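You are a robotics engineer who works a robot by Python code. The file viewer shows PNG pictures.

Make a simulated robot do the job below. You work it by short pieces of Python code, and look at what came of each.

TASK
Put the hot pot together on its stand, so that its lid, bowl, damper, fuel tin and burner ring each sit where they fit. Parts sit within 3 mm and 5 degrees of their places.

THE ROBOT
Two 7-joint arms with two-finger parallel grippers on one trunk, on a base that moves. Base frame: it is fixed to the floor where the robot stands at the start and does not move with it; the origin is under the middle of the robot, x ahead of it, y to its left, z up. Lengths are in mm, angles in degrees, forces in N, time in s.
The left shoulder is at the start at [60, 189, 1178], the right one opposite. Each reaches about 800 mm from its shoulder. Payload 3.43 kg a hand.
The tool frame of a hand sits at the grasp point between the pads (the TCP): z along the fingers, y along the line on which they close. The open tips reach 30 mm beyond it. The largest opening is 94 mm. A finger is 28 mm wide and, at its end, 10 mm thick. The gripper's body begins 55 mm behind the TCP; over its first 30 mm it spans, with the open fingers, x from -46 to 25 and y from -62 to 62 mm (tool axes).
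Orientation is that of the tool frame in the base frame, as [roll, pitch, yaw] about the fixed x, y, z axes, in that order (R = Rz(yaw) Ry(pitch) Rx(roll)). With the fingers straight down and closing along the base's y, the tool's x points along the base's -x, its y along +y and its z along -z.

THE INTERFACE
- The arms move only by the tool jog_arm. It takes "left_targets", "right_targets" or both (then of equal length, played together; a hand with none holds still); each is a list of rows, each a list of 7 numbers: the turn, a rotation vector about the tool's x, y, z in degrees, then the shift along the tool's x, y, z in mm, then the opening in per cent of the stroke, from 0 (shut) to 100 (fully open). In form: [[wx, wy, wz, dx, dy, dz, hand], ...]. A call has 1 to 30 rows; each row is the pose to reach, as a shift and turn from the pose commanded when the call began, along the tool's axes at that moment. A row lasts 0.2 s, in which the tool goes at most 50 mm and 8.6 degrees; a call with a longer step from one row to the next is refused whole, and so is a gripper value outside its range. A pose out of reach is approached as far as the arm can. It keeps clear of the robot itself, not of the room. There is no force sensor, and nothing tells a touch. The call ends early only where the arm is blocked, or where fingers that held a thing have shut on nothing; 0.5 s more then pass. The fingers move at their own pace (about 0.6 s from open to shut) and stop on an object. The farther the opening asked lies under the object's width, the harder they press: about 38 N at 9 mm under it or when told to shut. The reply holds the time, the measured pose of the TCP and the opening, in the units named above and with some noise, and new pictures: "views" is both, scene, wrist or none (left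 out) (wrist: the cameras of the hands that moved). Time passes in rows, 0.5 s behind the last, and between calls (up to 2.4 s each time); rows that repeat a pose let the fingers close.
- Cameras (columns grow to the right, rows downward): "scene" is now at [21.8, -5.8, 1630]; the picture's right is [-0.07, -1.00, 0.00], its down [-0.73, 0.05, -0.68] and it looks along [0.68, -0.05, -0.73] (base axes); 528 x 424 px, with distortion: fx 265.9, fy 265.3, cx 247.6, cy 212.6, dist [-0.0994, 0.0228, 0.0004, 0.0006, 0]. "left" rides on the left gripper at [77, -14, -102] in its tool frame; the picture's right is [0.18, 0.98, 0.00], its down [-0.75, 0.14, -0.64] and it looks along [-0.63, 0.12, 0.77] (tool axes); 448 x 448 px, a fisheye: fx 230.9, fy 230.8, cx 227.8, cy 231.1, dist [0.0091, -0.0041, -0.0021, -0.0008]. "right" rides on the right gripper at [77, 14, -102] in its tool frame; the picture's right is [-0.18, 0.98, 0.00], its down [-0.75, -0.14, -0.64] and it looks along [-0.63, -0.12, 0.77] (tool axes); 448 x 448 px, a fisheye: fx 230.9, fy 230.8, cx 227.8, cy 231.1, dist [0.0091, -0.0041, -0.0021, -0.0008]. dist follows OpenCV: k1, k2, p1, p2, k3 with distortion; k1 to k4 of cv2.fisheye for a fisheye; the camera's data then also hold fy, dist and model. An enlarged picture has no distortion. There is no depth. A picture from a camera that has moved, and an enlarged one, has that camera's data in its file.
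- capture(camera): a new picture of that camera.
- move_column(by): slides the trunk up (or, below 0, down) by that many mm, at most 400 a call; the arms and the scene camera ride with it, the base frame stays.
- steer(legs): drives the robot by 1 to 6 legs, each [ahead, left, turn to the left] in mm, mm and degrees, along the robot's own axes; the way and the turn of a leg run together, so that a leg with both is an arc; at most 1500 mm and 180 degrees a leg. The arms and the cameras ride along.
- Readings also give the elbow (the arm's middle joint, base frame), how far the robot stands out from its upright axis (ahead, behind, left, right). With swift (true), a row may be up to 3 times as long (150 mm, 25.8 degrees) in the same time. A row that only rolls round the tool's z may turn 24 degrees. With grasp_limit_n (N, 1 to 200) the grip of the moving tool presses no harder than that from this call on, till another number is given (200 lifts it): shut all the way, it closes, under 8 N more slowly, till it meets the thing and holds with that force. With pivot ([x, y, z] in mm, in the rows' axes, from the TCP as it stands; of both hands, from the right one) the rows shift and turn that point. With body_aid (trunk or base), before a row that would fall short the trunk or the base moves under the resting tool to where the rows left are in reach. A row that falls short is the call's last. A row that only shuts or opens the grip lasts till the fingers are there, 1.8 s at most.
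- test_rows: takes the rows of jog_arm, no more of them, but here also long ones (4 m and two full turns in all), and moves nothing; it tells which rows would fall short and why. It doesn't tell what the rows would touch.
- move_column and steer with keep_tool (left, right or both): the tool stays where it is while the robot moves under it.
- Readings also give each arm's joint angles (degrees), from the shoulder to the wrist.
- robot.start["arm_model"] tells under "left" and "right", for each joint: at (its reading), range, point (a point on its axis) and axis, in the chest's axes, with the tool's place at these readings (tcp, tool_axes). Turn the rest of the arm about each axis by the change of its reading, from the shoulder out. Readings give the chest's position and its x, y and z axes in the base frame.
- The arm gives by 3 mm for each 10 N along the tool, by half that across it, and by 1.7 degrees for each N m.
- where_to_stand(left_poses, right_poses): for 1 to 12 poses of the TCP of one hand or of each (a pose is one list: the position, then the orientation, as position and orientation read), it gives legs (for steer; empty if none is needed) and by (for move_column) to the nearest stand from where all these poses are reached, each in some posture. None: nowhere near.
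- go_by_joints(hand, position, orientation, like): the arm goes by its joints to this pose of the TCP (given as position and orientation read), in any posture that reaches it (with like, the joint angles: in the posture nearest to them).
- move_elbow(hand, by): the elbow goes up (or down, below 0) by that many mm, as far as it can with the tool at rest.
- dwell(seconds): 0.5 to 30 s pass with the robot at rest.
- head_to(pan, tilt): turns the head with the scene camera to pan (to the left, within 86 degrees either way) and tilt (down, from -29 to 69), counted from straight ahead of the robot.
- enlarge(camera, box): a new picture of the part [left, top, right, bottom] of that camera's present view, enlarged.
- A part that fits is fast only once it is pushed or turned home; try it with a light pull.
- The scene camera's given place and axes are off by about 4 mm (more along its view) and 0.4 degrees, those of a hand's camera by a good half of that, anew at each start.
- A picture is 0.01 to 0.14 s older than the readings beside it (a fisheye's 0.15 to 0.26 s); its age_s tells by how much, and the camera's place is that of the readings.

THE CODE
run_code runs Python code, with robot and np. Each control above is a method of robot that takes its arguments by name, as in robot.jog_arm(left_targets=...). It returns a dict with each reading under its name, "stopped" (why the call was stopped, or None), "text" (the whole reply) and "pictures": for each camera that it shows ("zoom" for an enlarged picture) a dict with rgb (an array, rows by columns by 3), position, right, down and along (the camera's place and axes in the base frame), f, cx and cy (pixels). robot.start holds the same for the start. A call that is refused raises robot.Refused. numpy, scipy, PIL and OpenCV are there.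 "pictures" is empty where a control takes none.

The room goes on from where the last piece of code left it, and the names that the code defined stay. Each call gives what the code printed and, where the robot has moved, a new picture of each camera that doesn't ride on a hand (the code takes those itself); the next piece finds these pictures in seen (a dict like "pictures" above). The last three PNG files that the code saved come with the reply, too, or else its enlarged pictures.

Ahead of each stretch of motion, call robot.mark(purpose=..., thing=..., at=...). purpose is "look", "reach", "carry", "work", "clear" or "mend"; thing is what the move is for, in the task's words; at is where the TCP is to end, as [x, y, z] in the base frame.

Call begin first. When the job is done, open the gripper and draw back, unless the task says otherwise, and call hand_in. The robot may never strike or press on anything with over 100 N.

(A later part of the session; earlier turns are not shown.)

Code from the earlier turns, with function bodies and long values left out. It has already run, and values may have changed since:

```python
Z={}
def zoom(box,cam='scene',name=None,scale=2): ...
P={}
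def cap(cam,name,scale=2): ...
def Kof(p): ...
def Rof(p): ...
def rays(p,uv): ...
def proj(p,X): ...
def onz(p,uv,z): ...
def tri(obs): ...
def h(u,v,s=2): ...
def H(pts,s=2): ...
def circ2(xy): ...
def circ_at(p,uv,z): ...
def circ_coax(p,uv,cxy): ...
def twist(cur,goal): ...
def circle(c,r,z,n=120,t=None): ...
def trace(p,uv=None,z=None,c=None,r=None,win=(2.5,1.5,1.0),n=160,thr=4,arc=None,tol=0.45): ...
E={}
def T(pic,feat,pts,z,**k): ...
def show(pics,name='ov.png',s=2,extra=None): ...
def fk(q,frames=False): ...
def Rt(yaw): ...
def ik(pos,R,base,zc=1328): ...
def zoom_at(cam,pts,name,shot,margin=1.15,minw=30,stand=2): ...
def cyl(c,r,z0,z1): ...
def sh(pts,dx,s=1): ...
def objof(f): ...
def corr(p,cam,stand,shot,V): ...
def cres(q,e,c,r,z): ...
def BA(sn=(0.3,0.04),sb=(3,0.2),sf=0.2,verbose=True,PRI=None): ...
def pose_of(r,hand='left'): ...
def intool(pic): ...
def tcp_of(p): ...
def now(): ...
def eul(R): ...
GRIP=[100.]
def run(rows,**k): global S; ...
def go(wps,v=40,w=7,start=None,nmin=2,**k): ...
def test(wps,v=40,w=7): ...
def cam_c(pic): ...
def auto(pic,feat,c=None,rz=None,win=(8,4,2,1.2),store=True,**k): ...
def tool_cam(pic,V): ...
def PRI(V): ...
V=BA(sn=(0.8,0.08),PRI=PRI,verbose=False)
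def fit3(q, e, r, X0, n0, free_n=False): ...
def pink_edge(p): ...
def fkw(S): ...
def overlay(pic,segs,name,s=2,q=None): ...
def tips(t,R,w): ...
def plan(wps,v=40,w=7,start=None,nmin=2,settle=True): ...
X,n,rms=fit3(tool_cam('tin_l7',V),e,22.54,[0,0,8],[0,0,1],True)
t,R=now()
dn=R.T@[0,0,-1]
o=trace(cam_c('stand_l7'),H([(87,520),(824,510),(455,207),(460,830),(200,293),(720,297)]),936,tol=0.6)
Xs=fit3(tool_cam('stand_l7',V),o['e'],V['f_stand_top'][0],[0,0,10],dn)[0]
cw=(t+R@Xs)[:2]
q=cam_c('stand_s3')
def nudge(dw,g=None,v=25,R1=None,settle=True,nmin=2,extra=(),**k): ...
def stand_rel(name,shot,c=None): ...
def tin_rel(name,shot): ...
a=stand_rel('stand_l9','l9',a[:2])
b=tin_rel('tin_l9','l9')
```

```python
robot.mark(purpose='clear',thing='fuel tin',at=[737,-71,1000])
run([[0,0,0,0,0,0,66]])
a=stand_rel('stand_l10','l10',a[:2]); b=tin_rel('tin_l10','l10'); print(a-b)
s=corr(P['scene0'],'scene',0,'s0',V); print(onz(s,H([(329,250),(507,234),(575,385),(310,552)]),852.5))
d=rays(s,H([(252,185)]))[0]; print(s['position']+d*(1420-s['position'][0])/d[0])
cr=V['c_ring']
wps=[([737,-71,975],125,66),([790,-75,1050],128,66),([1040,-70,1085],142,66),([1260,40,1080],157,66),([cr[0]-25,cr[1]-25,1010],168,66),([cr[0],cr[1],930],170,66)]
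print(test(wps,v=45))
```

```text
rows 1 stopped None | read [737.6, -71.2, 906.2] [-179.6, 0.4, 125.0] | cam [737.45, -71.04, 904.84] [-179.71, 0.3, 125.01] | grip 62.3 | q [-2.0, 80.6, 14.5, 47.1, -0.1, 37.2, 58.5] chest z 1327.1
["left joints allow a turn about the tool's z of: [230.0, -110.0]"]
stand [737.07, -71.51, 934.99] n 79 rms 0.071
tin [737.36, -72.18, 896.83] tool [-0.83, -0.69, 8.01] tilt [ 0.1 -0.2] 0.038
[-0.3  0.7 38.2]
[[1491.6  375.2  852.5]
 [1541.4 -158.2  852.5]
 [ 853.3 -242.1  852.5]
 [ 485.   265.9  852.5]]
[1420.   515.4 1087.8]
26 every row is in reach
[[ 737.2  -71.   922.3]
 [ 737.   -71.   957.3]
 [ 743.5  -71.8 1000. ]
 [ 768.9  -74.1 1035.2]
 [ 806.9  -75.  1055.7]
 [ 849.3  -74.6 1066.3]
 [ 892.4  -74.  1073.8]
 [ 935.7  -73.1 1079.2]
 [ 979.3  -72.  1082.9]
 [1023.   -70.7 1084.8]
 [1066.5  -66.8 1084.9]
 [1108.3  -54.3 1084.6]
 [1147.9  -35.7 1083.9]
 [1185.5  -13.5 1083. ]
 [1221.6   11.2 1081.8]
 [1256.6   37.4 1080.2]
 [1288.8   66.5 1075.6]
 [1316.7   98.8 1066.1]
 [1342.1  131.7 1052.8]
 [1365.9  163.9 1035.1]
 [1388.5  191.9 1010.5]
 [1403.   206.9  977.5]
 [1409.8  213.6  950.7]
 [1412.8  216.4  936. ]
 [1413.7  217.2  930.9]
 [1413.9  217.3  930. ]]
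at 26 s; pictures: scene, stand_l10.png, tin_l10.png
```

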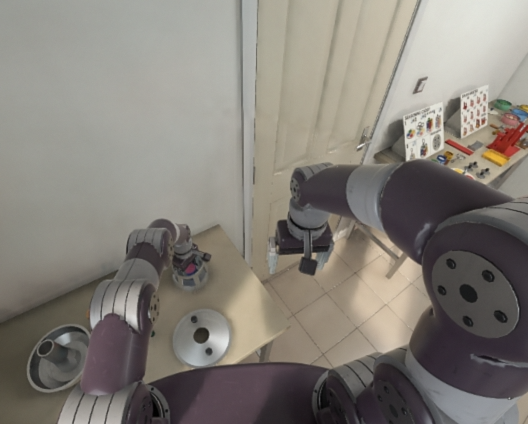

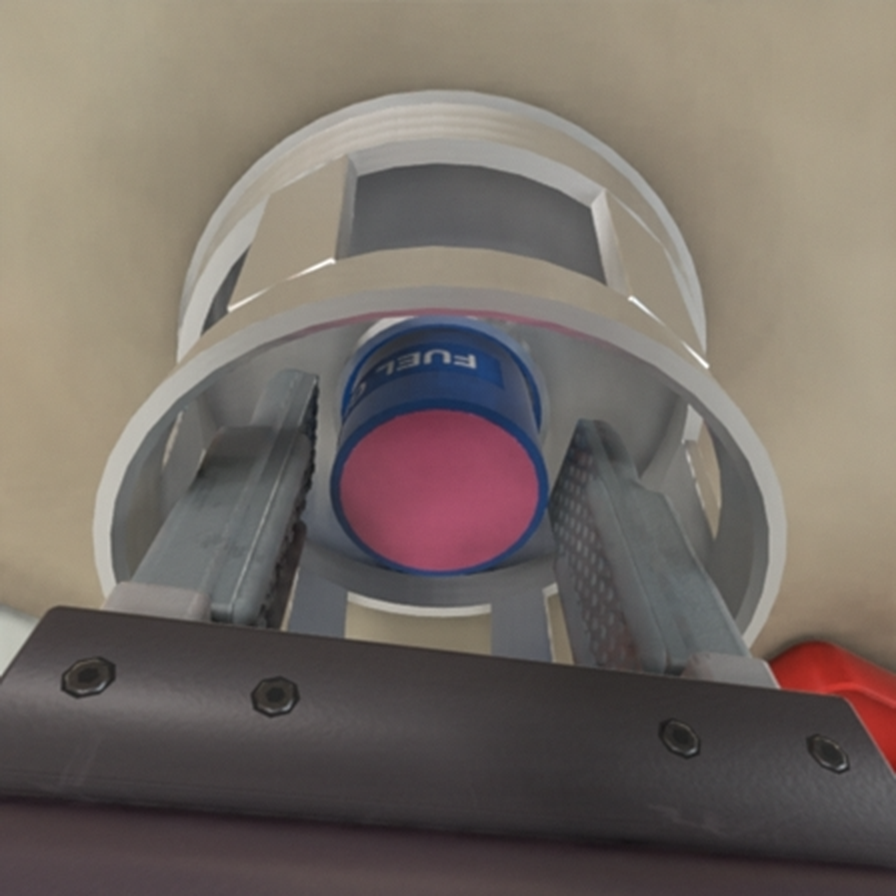

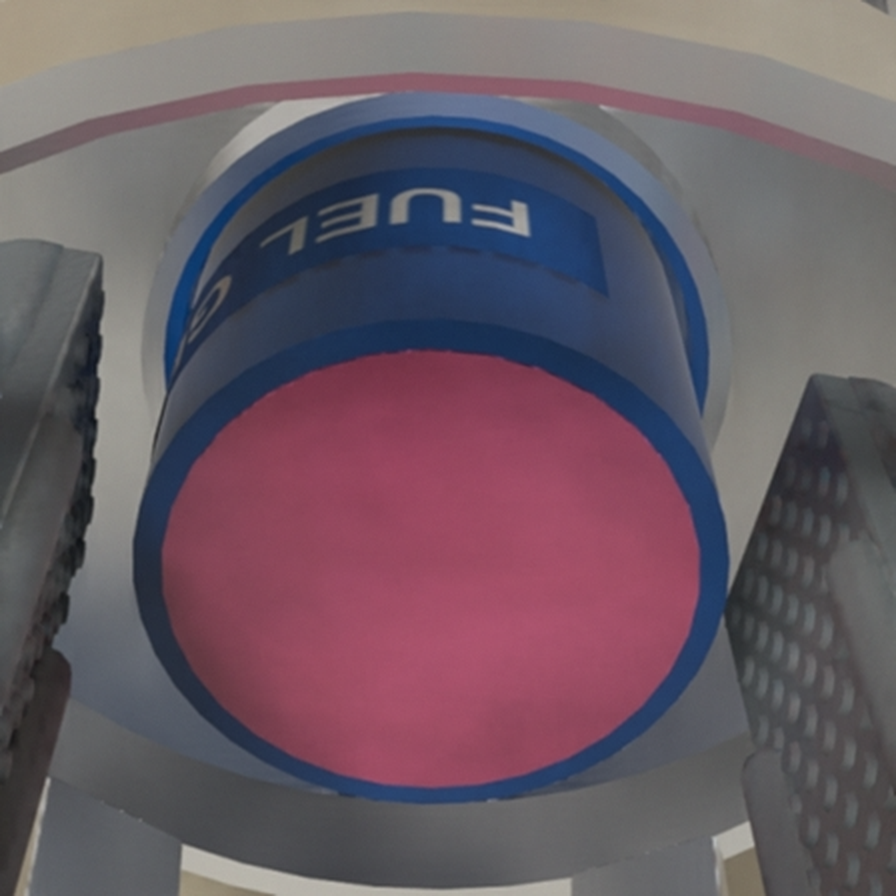

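```python
TIN_OFF=(b-a).copy()
robot.mark(purpose='reach',thing='burner ring',at=[float(cr[0]),float(cr[1]),895])
go(wps,v=45)
zoom_at('left',cyl(cr,34,852,880),'ring_l11','l11',margin=1.1)
cap('left','left11')
zoom_at('scene',cyl([738,-72],75,850,935),'stand_s11','s11')
```

```text
rows 26 stopped None | read [1413.2, 219.3, 930.9] [179.9, -0.1, 169.8] | cam [1412.73, 219.04, 928.24] [179.79, -0.09, 170.08] | grip 62.3 | q [90.7, 75.1, 17.1, 50.0, -0.1, 37.9, 10.7] chest z 1327.1
["left joints allow a turn about the tool's z of: [180.0, -160.0]"]
at 32 s; pictures: scene, ring_l11.png, left11.png, stand_s11.png
```

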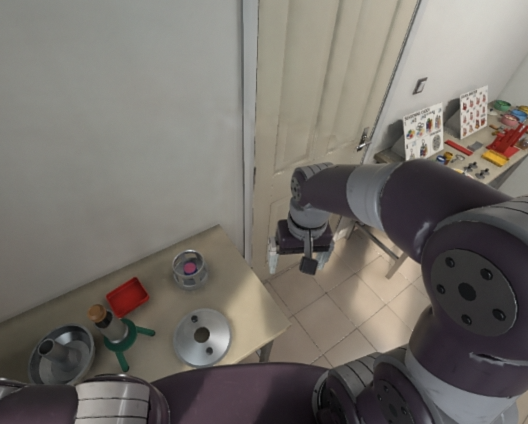

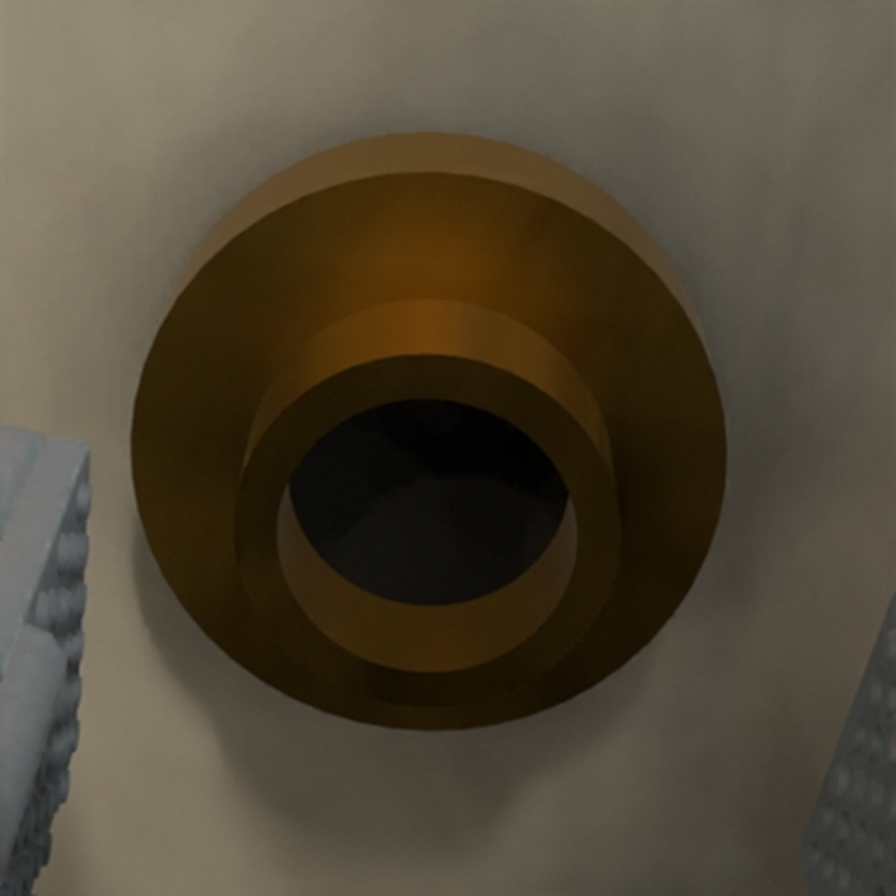

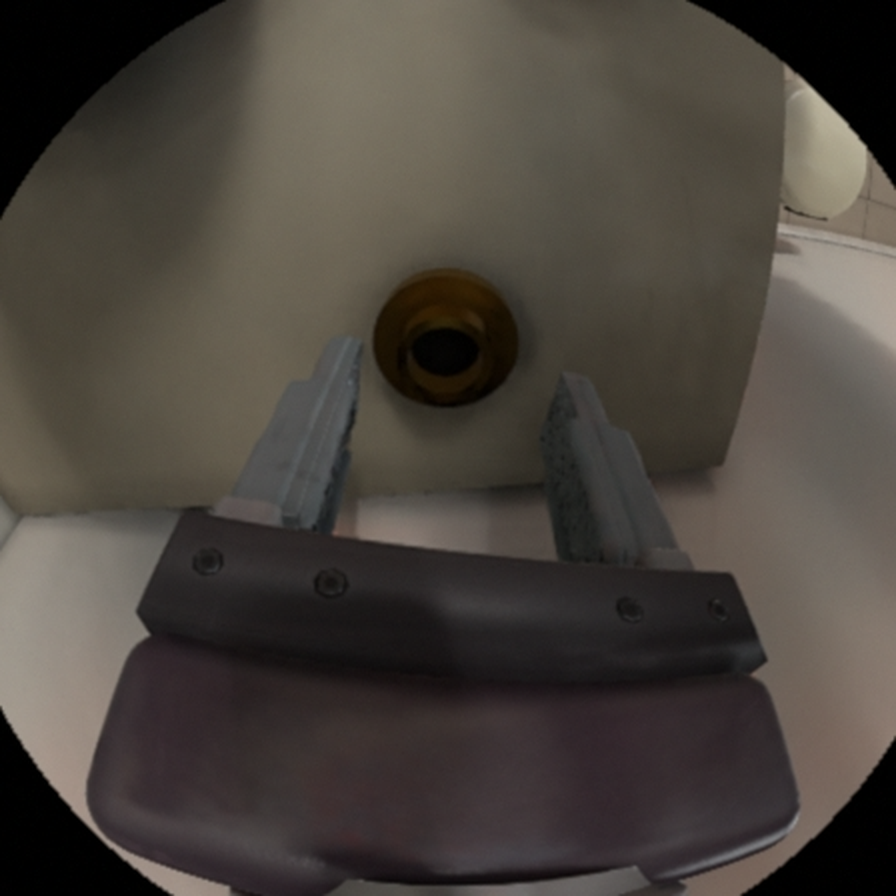

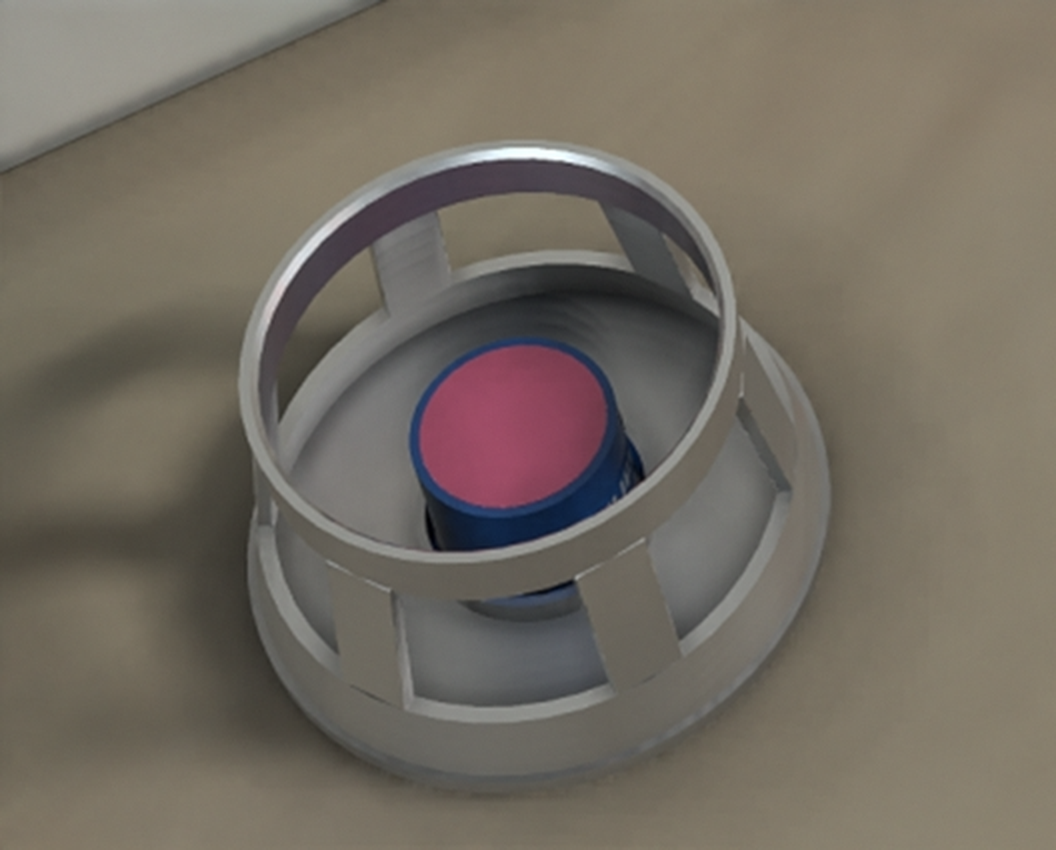

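```python
t,R=now(); dn=R.T@[0,0,-1]
o=trace(cam_c('ring_l11'),H([(130,440),(727,455),(425,171),(430,731)]),863,tol=0.6); E[('ring_l11','ring_flange')]=o; print(o['c'],o['r'],o['n'],V['f_ring_flange'])
Xr,n,rms=fit3(tool_cam('ring_l11',V),o['e'],V['f_ring_flange'][0],[0,0,65],dn); Wr=t+R@Xr; print(Xr,Wr,rms)
q=cam_c('ring_l11')
print('collar top',circ_coax(q,H([(234,530),(622,535),(428,353),(428,707)]),Wr[:2]))
print('bore top',circ_coax(q,H([(277,533),(578,537),(428,398),(428,672)]),Wr[:2]))
for zz in (850,852,854,856,858,860,862): print(zz,np.round(np.linalg.norm(onz(q,H([(425,131),(430,605),(428,298)]),zz)[:,:2]-Wr[:2],axis=1),2).tolist())
zoom_at('scene',np.r_[cyl(V['c_bowl'],102,850,920),cyl(V['c_bowl'],25,1000,1010)],'bowl_s11','s11')
zoom_at('scene',np.r_[cyl(V['c_press'],80,850,860),cyl(V['c_press'],25,1000,1140)],'press_s11','s11')
overlay('press_s11',[circle(V['c_press'],*V['f_press_plate']),circle(V['c_press'],*V['f_press_tube']),circle(V['c_press'],13.6,1137)],'o3.png')
```

```text
[1413.1  214.8] 29.006474188444137 160 [ 29.3 864. ]
[-2.  -4.2 66.9] [1413.9  214.8  861.3] 0.023654504015340583
collar top (np.float64(0.14289872952354407), np.float64(874.25), np.float64(18.081460480208126), array([1413.9,  214.9]))
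bore top (np.float64(0.0960257617239807), np.float64(874.25), np.float64(14.031403867866482), array([1414. ,  214.9]))
850 [29.57, 20.22, 13.93]
852 [30.13, 19.1, 14.67]
854 [30.69, 17.98, 15.41]
856 [31.25, 16.86, 16.14]
858 [31.81, 15.74, 16.88]
860 [32.37, 14.62, 17.62]
862 [32.93, 13.5, 18.35]
at 32 s; pictures: bowl_s11.png, press_s11.png, o3.png
```

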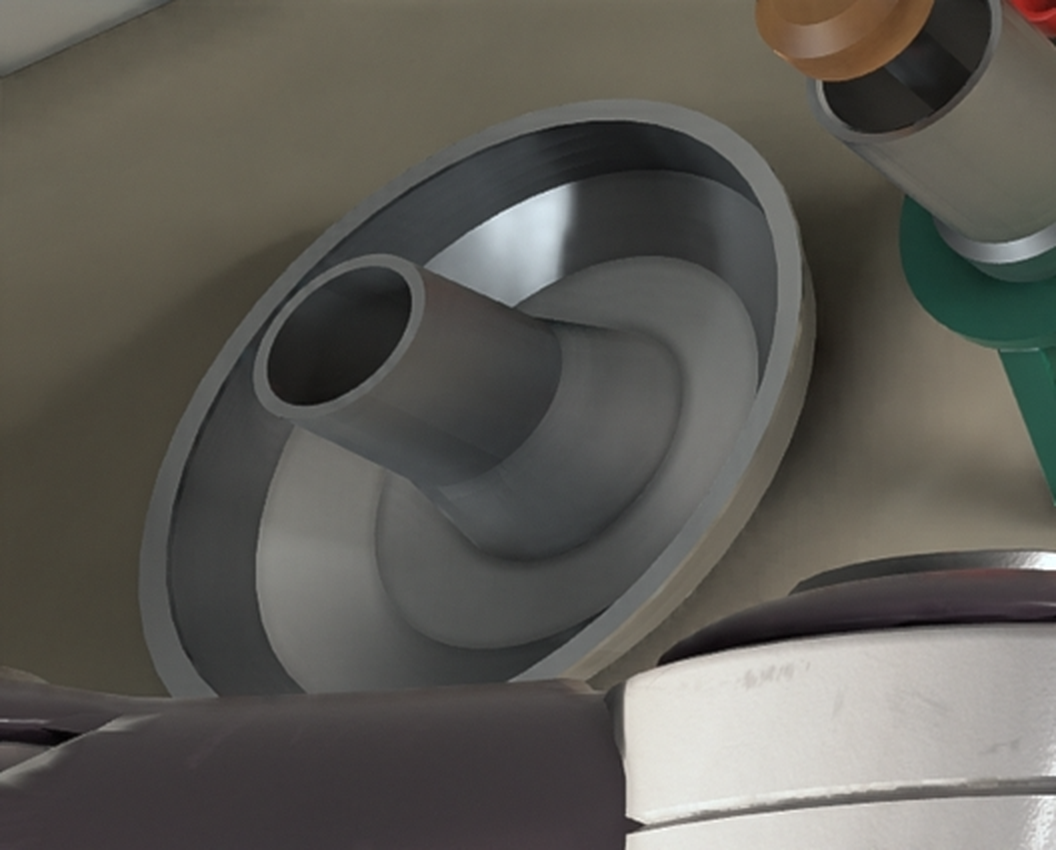

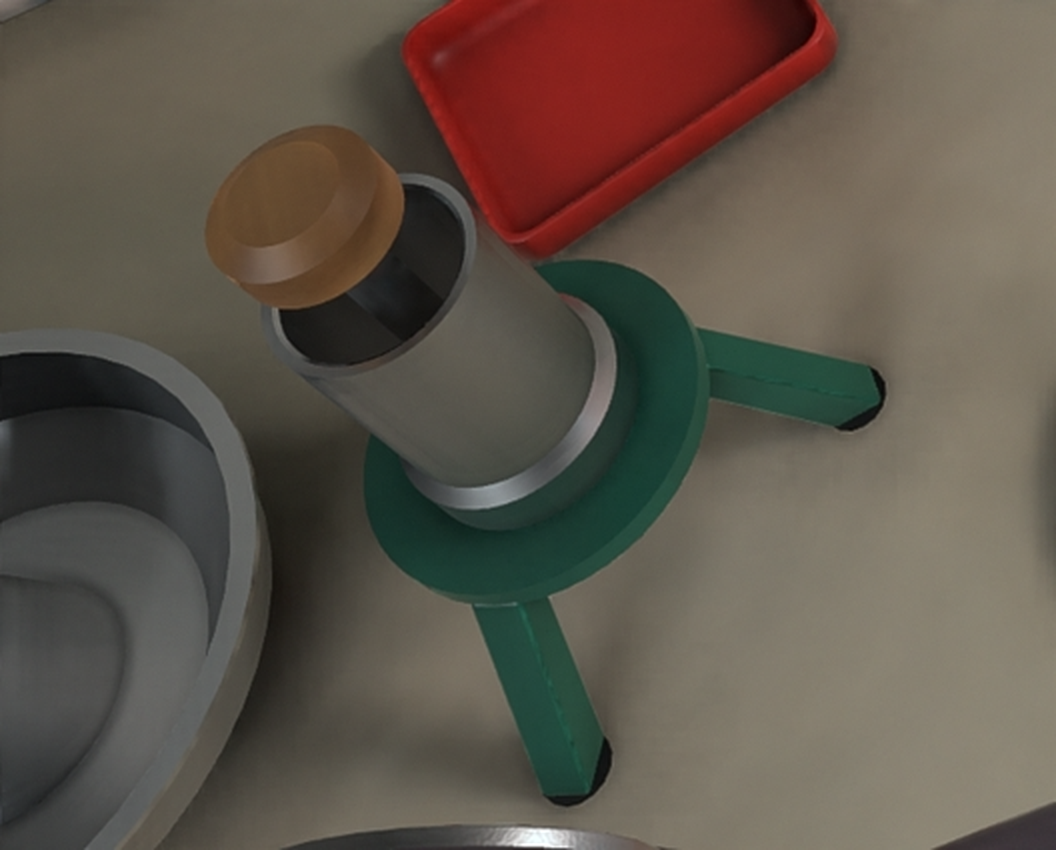

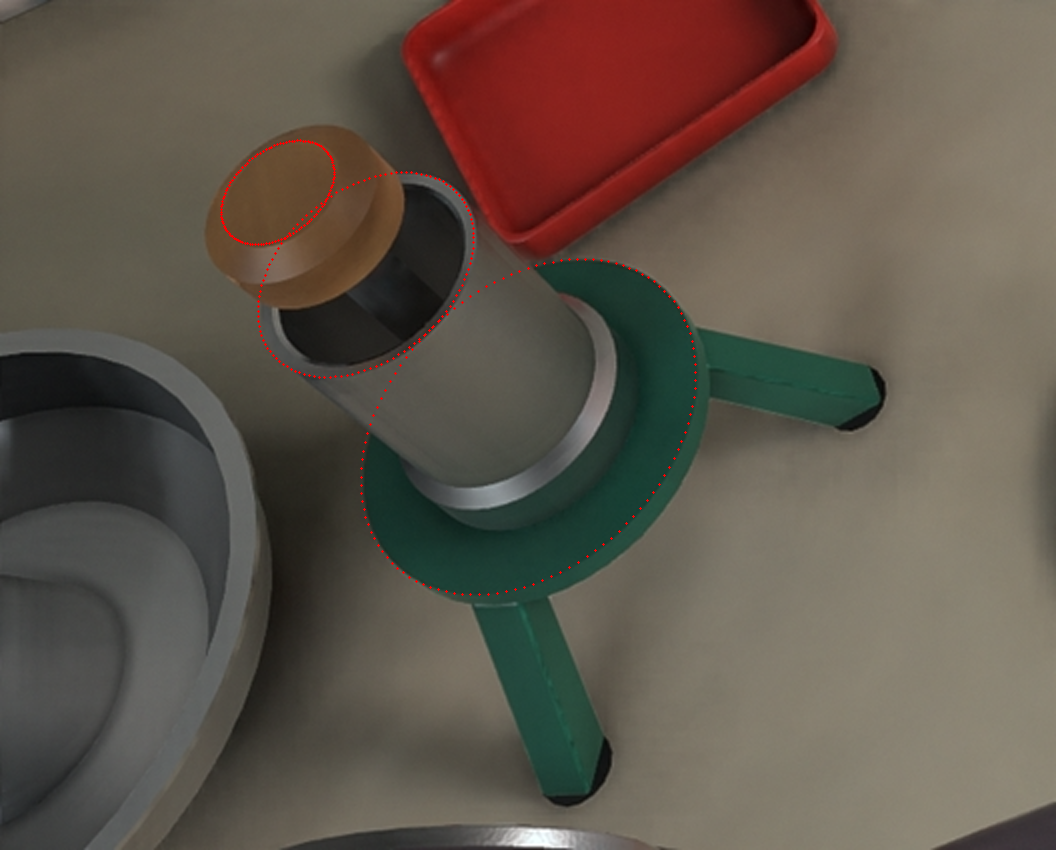

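```python
robot.mark(purpose='reach',thing='burner ring',at=[float(Wr[0]),float(Wr[1]),float(Wr[2]+32)])
nudge(Wr+[0,0,32]-t,g=55,extra=[0],grasp_limit_n=7)
def ring_rel(name,shot,X0=(0,0,32)):
    t,R=now(); w=t+R@np.array(X0,float); zoom_at('left',cyl(w,34,w[2]-20,w[2]+13),name,shot,margin=1.05)
    o=trace(cam_c(name),None,w[2],w[:2],29.3,win=(10,6,3,2,1.2),tol=0.6); E[(name,'ring_flange')]=o; show([name]); E.pop((name,'ring_flange'))
    X,n,rms=fit3(tool_cam(name,V),o['e'],V['f_ring_flange'][0],X0,[0,0,1],True); print('ring',np.round(t+R@X,2).tolist(),'tool',np.round(X,2).tolist(),'tilt',np.degrees((R@n)[:2]),o['n'],round(rms,3)); return t+R@X,X
w,Xr=ring_rel('ring_l12','l12')
```

```text
rows 6 stopped None | read [1414.6, 213.2, 894.5] [180.0, 0.0, 169.8] | cam [1415.83, 214.01, 893.89] [179.87, 0.04, 169.96] | grip 35.0 | q [90.4, 83.9, 14.0, 42.9, -0.1, 39.1, 11.0] chest z 1327.0
["left joints allow a turn about the tool's z of: [180.0, -160.0]"]
ring [1415.16, 213.85, 861.95] tool [0.65, -0.35, 31.94] tilt [ 0.1 -0.2] 95 0.027
at 35 s; pictures: scene, ring_l12.png, ov.png
```

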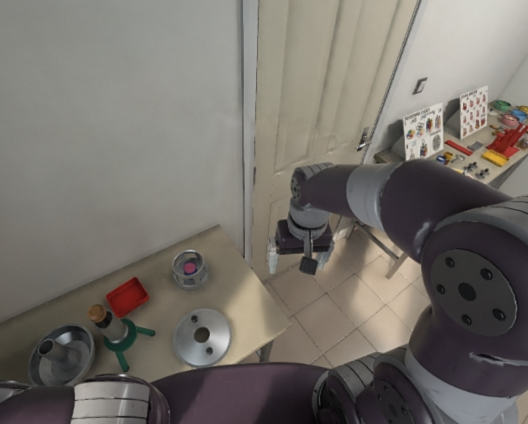

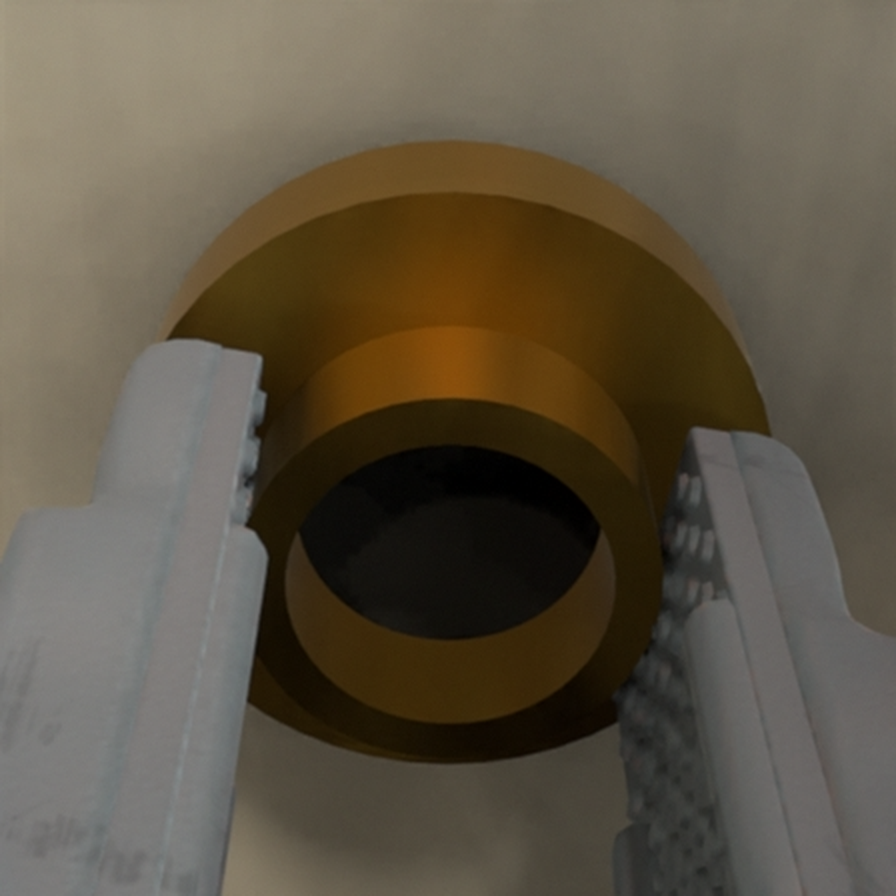

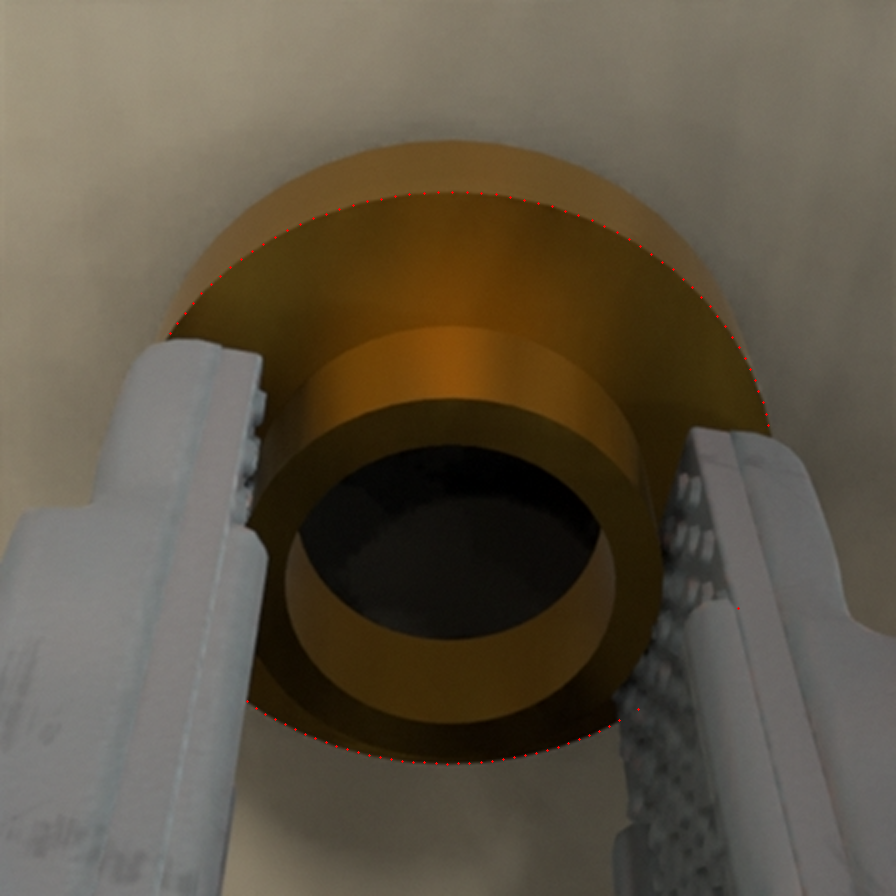

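```python
t,R=now()
robot.mark(purpose='carry',thing='burner ring',at=[737.5,-72,933])
wps=[([t[0]-4,t[1]-3,945],169,0),([1380,185,1030],166,0),([1260,40,1090],157,0),([1040,-70,1090],142,0),([790,-73,1050],128,0),([737.5,-72,990],125,0),([737.5,-72,949],125,0)]
test(wps,v=45)
go(wps,v=45,grasp_limit_n=14)
a=stand_rel('stand_l13','l13',a[:2]); show(['stand_l13'],'o1.png')
w,Xr=ring_rel('ring_l13','l13',Xr); print('tin - ring',a+TIN_OFF-w)
```

```text
26 every row is in reach
rows 26 stopped None | read [736.1, -69.8, 952.8] [-179.9, 0.0, 125.0] | cam [735.47, -72.64, 953.91] [-179.86, -0.04, 125.05] | grip 35.0 | q [-2.1, 70.8, 18.5, 51.6, 0.1, 38.8, 58.4] chest z 1326.4
["left joints allow a turn about the tool's z of: [230.0, -110.0]"]
stand [737.87, -70.78, 936.31] n 114 rms 0.061
ring [734.71, -72.31, 921.98] tool [0.68, -0.35, 31.94] tilt [-0.2 -0.1] 90 0.052
tin - ring [  3.5   0.9 -23.8]
at 42 s; pictures: scene, o1.png, ring_l13.png, ov.png
```

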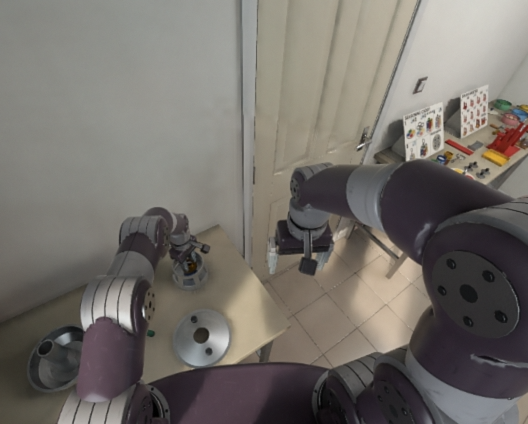

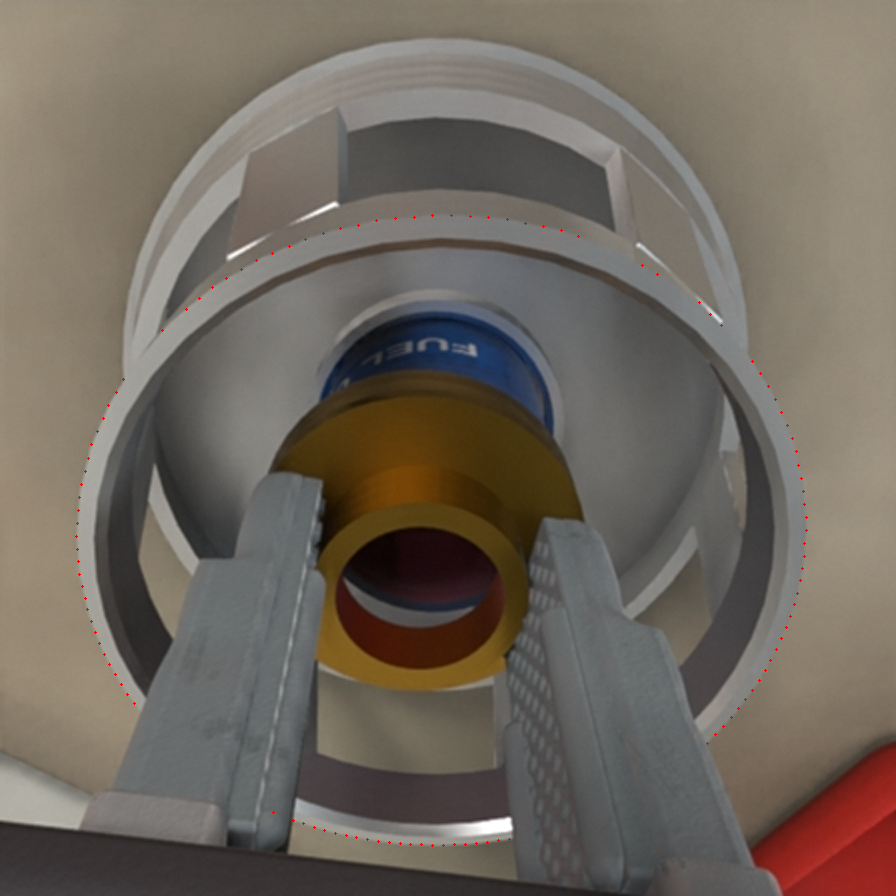

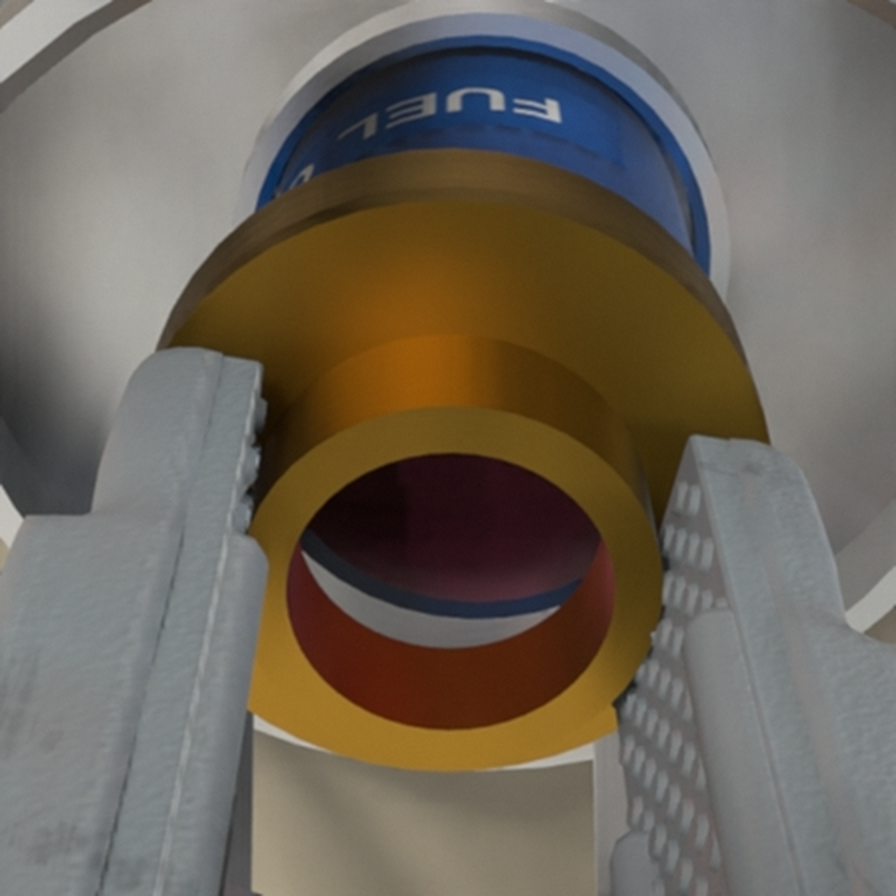

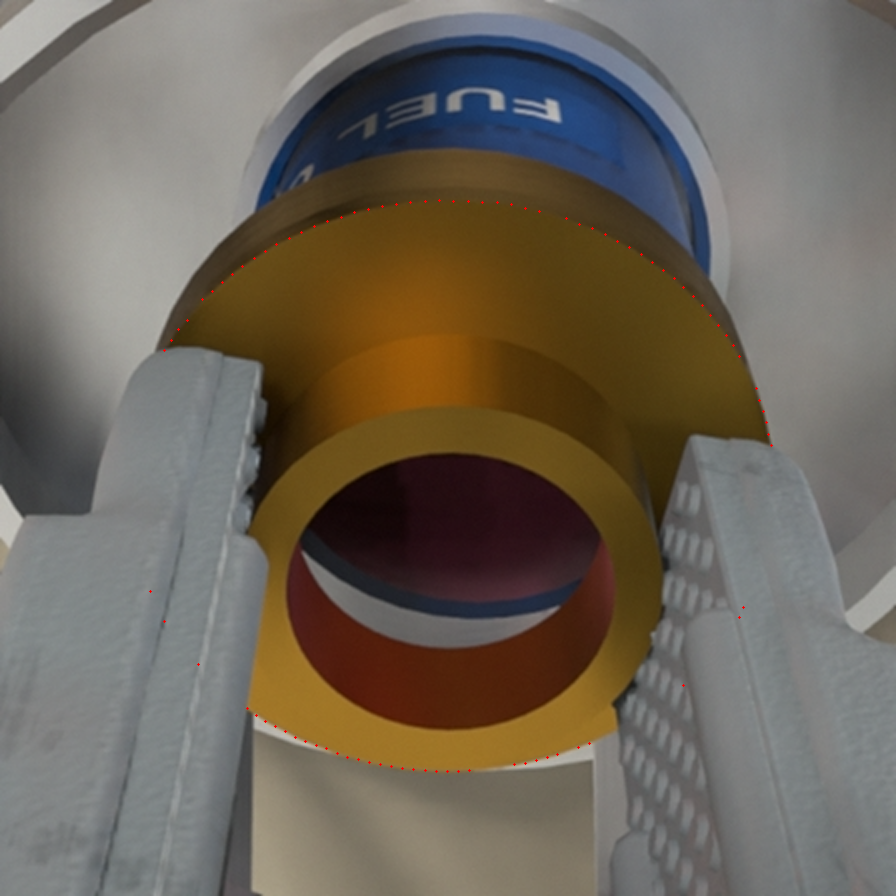

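```python
nudge([3.0,0.8,-8.5],v=10)
a=stand_rel('stand_l14','l14',a[:2])
w,Xr=ring_rel('ring_l14','l14',Xr); print('tin - ring',a+TIN_OFF-w)
```

```text
rows 5 stopped None | read [740.9, -71.7, 945.8] [-179.9, 0.0, 125.0] | cam [740.8, -72.69, 944.36] [-179.87, -0.01, 125.03] | grip 35.0 | q [-1.6, 72.1, 18.4, 50.7, 0.1, 38.4, 57.8] chest z 1326.4
["left joints allow a turn about the tool's z of: [230.0, -110.0]"]
stand [738.27, -72.16, 935.89] n 105 rms 0.078
ring [740.05, -72.33, 912.64] tool [0.73, -0.34, 31.72] tilt [-0.  0.] 75 0.041
tin - ring [ -1.5  -0.5 -14.9]
at 43 s; pictures: scene, stand_l14.png, ring_l14.png, ov.png
```

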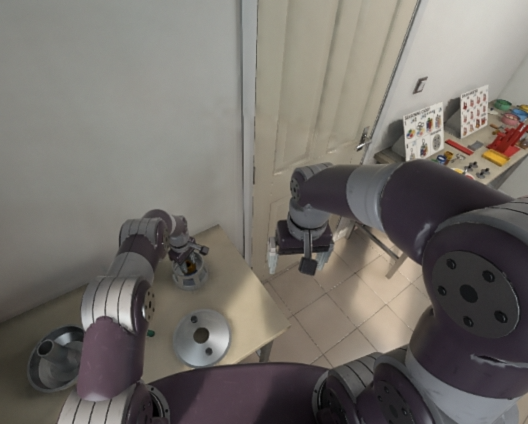

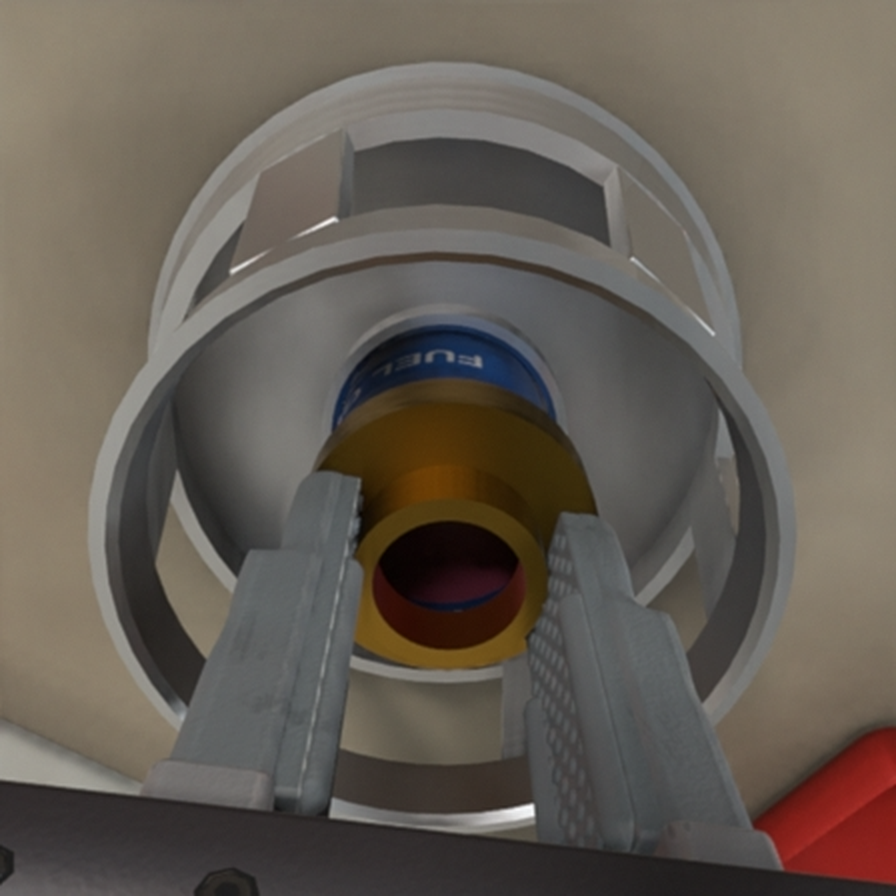

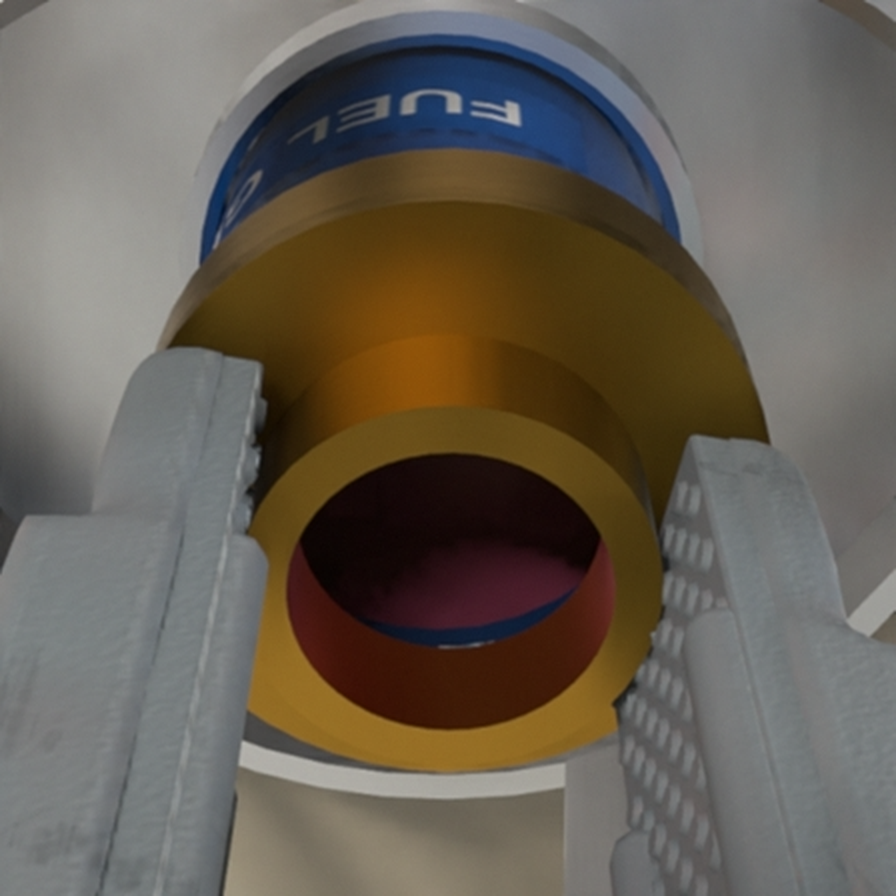

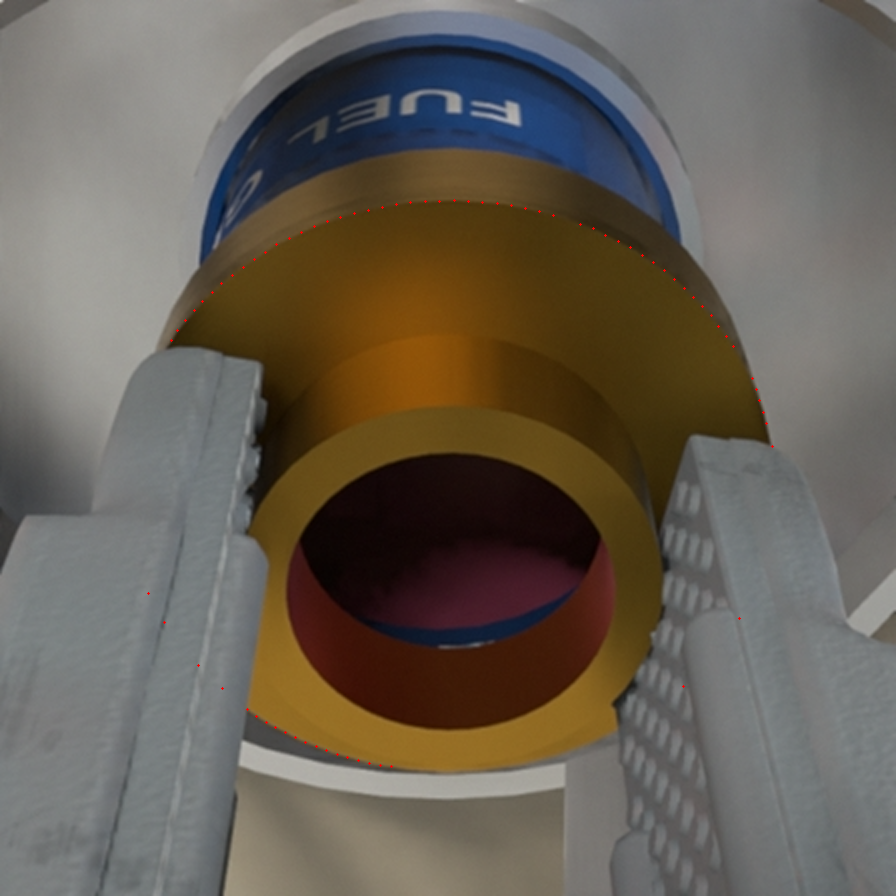

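```python
def rel(dws,g=None,**k):
    t,R=now(); g=GRIP[0] if g is None else g
    return run([[0,0,0,*map(float,R.T@np.array(d,float)),float(g)] for d in dws],**k)
rel([(-1.3,-0.4,-0.7),(-1.6,-0.5,-2),(-1.6,-0.5,-4.5),(-1.6,-0.5,-7),(-1.6,-0.5,-8)])
a=stand_rel('stand_l15','l15',a[:2])
w,Xr=ring_rel('ring_l15','l15',Xr); print('tin - ring',a+TIN_OFF-w)
```

```text
rows 5 stopped None | read [736.8, -71.7, 935.9] [-179.9, 0.0, 125.0] | cam [738.1, -73.06, 936.35] [-179.87, 0.06, 125.17] | grip 35.0 | q [-1.9, 74.3, 17.7, 49.0, 0.1, 38.7, 58.1] chest z 1326.4
["left joints allow a turn about the tool's z of: [230.0, -110.0]"]
stand [737.73, -71.99, 935.69] n 101 rms 0.051
ring [737.37, -72.68, 904.79] tool [0.77, -0.31, 31.56] tilt [-0.2 -0.3] 87 0.05
tin - ring [ 0.7  0.  -7.3]
at 44 s; pictures: scene, stand_l15.png, ring_l15.png, ov.png
```

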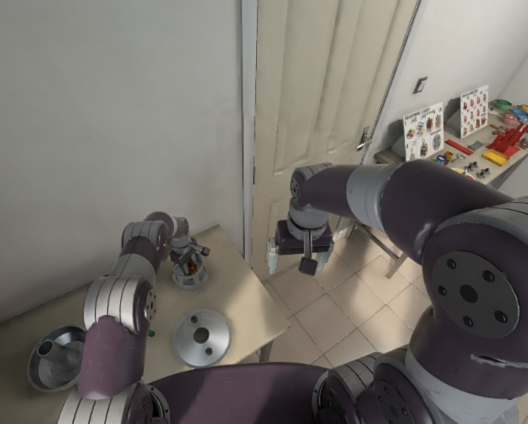

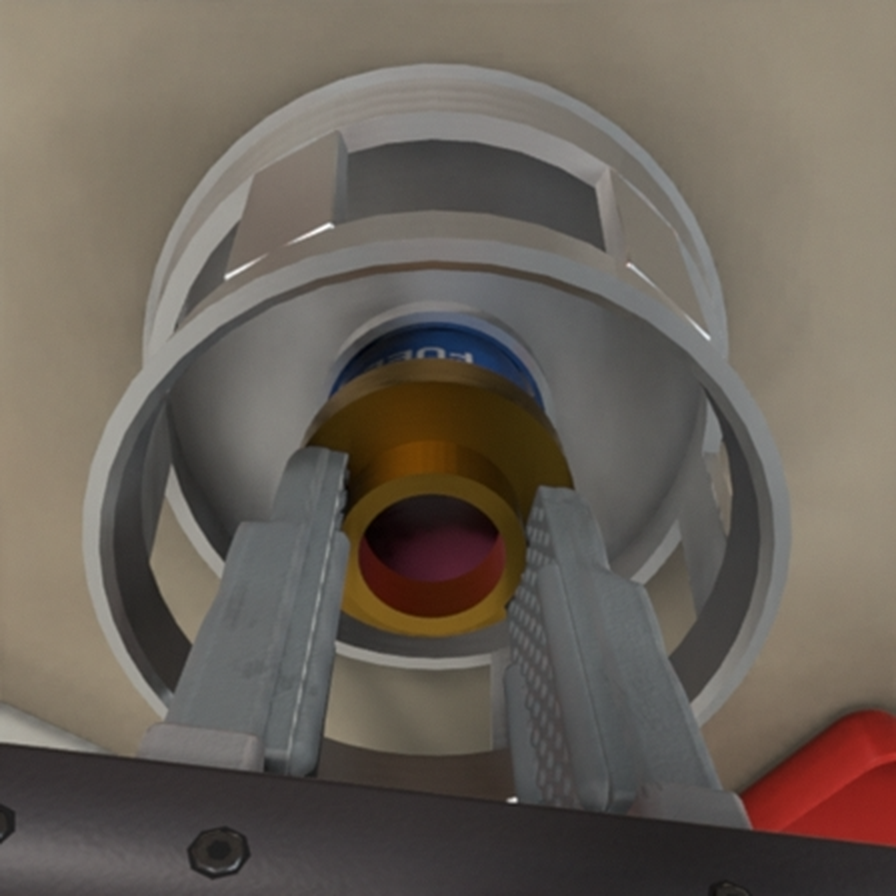

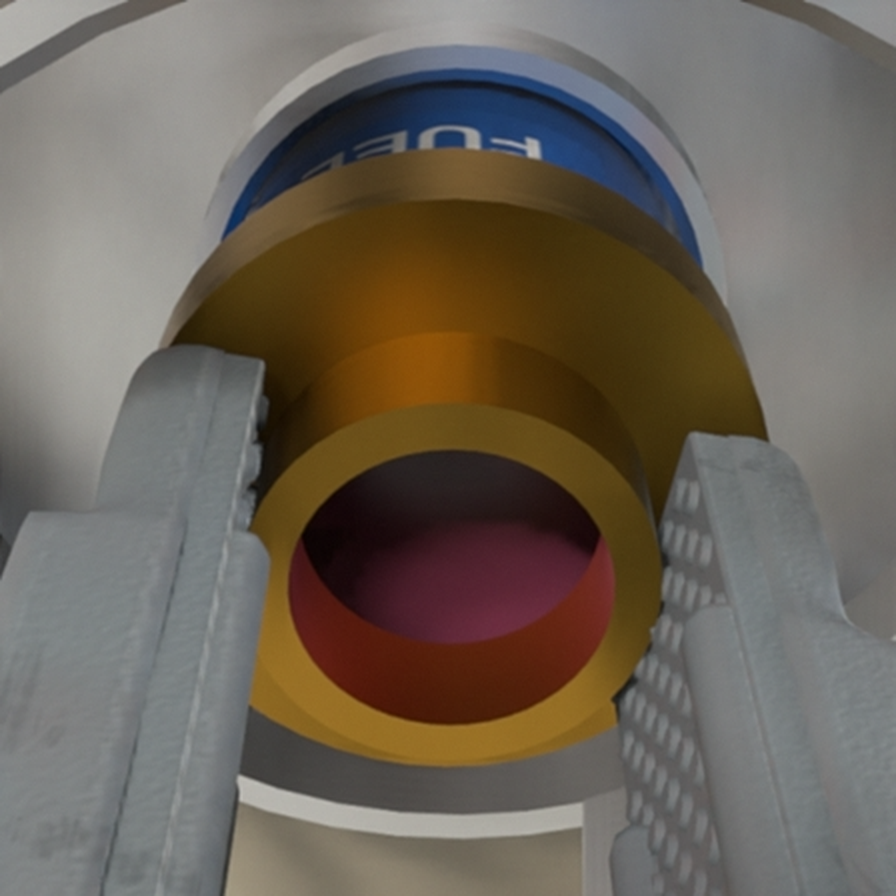

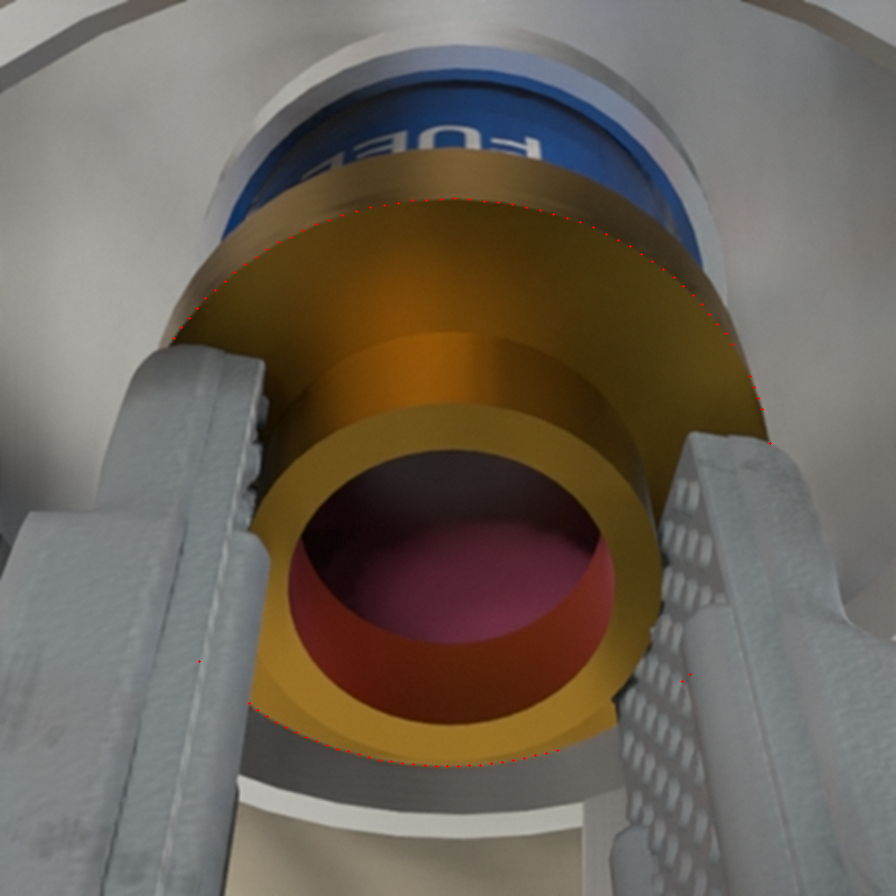

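```python
rel([(0.2,0,-2),(0.3,0,-4.3),(0.3,0,-5.5),(0.3,0,-5.8)])
a=stand_rel('stand_l16','l16',a[:2])
w,Xr=ring_rel('ring_l16','l16',Xr); print('tin - ring',a+TIN_OFF-w)
```

```text
rows 4 stopped None | read [738.4, -73.5, 932.6] [-179.9, 0.0, 125.0] | cam [738.13, -73.44, 933.6] [-179.88, 0.02, 125.02] | grip 35.0 | q [-1.7, 75.4, 17.2, 48.1, 0.2, 39.0, 58.0] chest z 1328.9
["left joints allow a turn about the tool's z of: [230.0, -110.0]"]
stand [737.74, -71.72, 937.14] n 98 rms 0.074
ring [737.41, -73.02, 902.01] tool [0.77, -0.3, 31.59] tilt [-0.1 -0.1] 94 0.041
tin - ring [ 0.6  0.6 -3. ]
at 45 s; pictures: scene, stand_l16.png, ring_l16.png, ov.png
```

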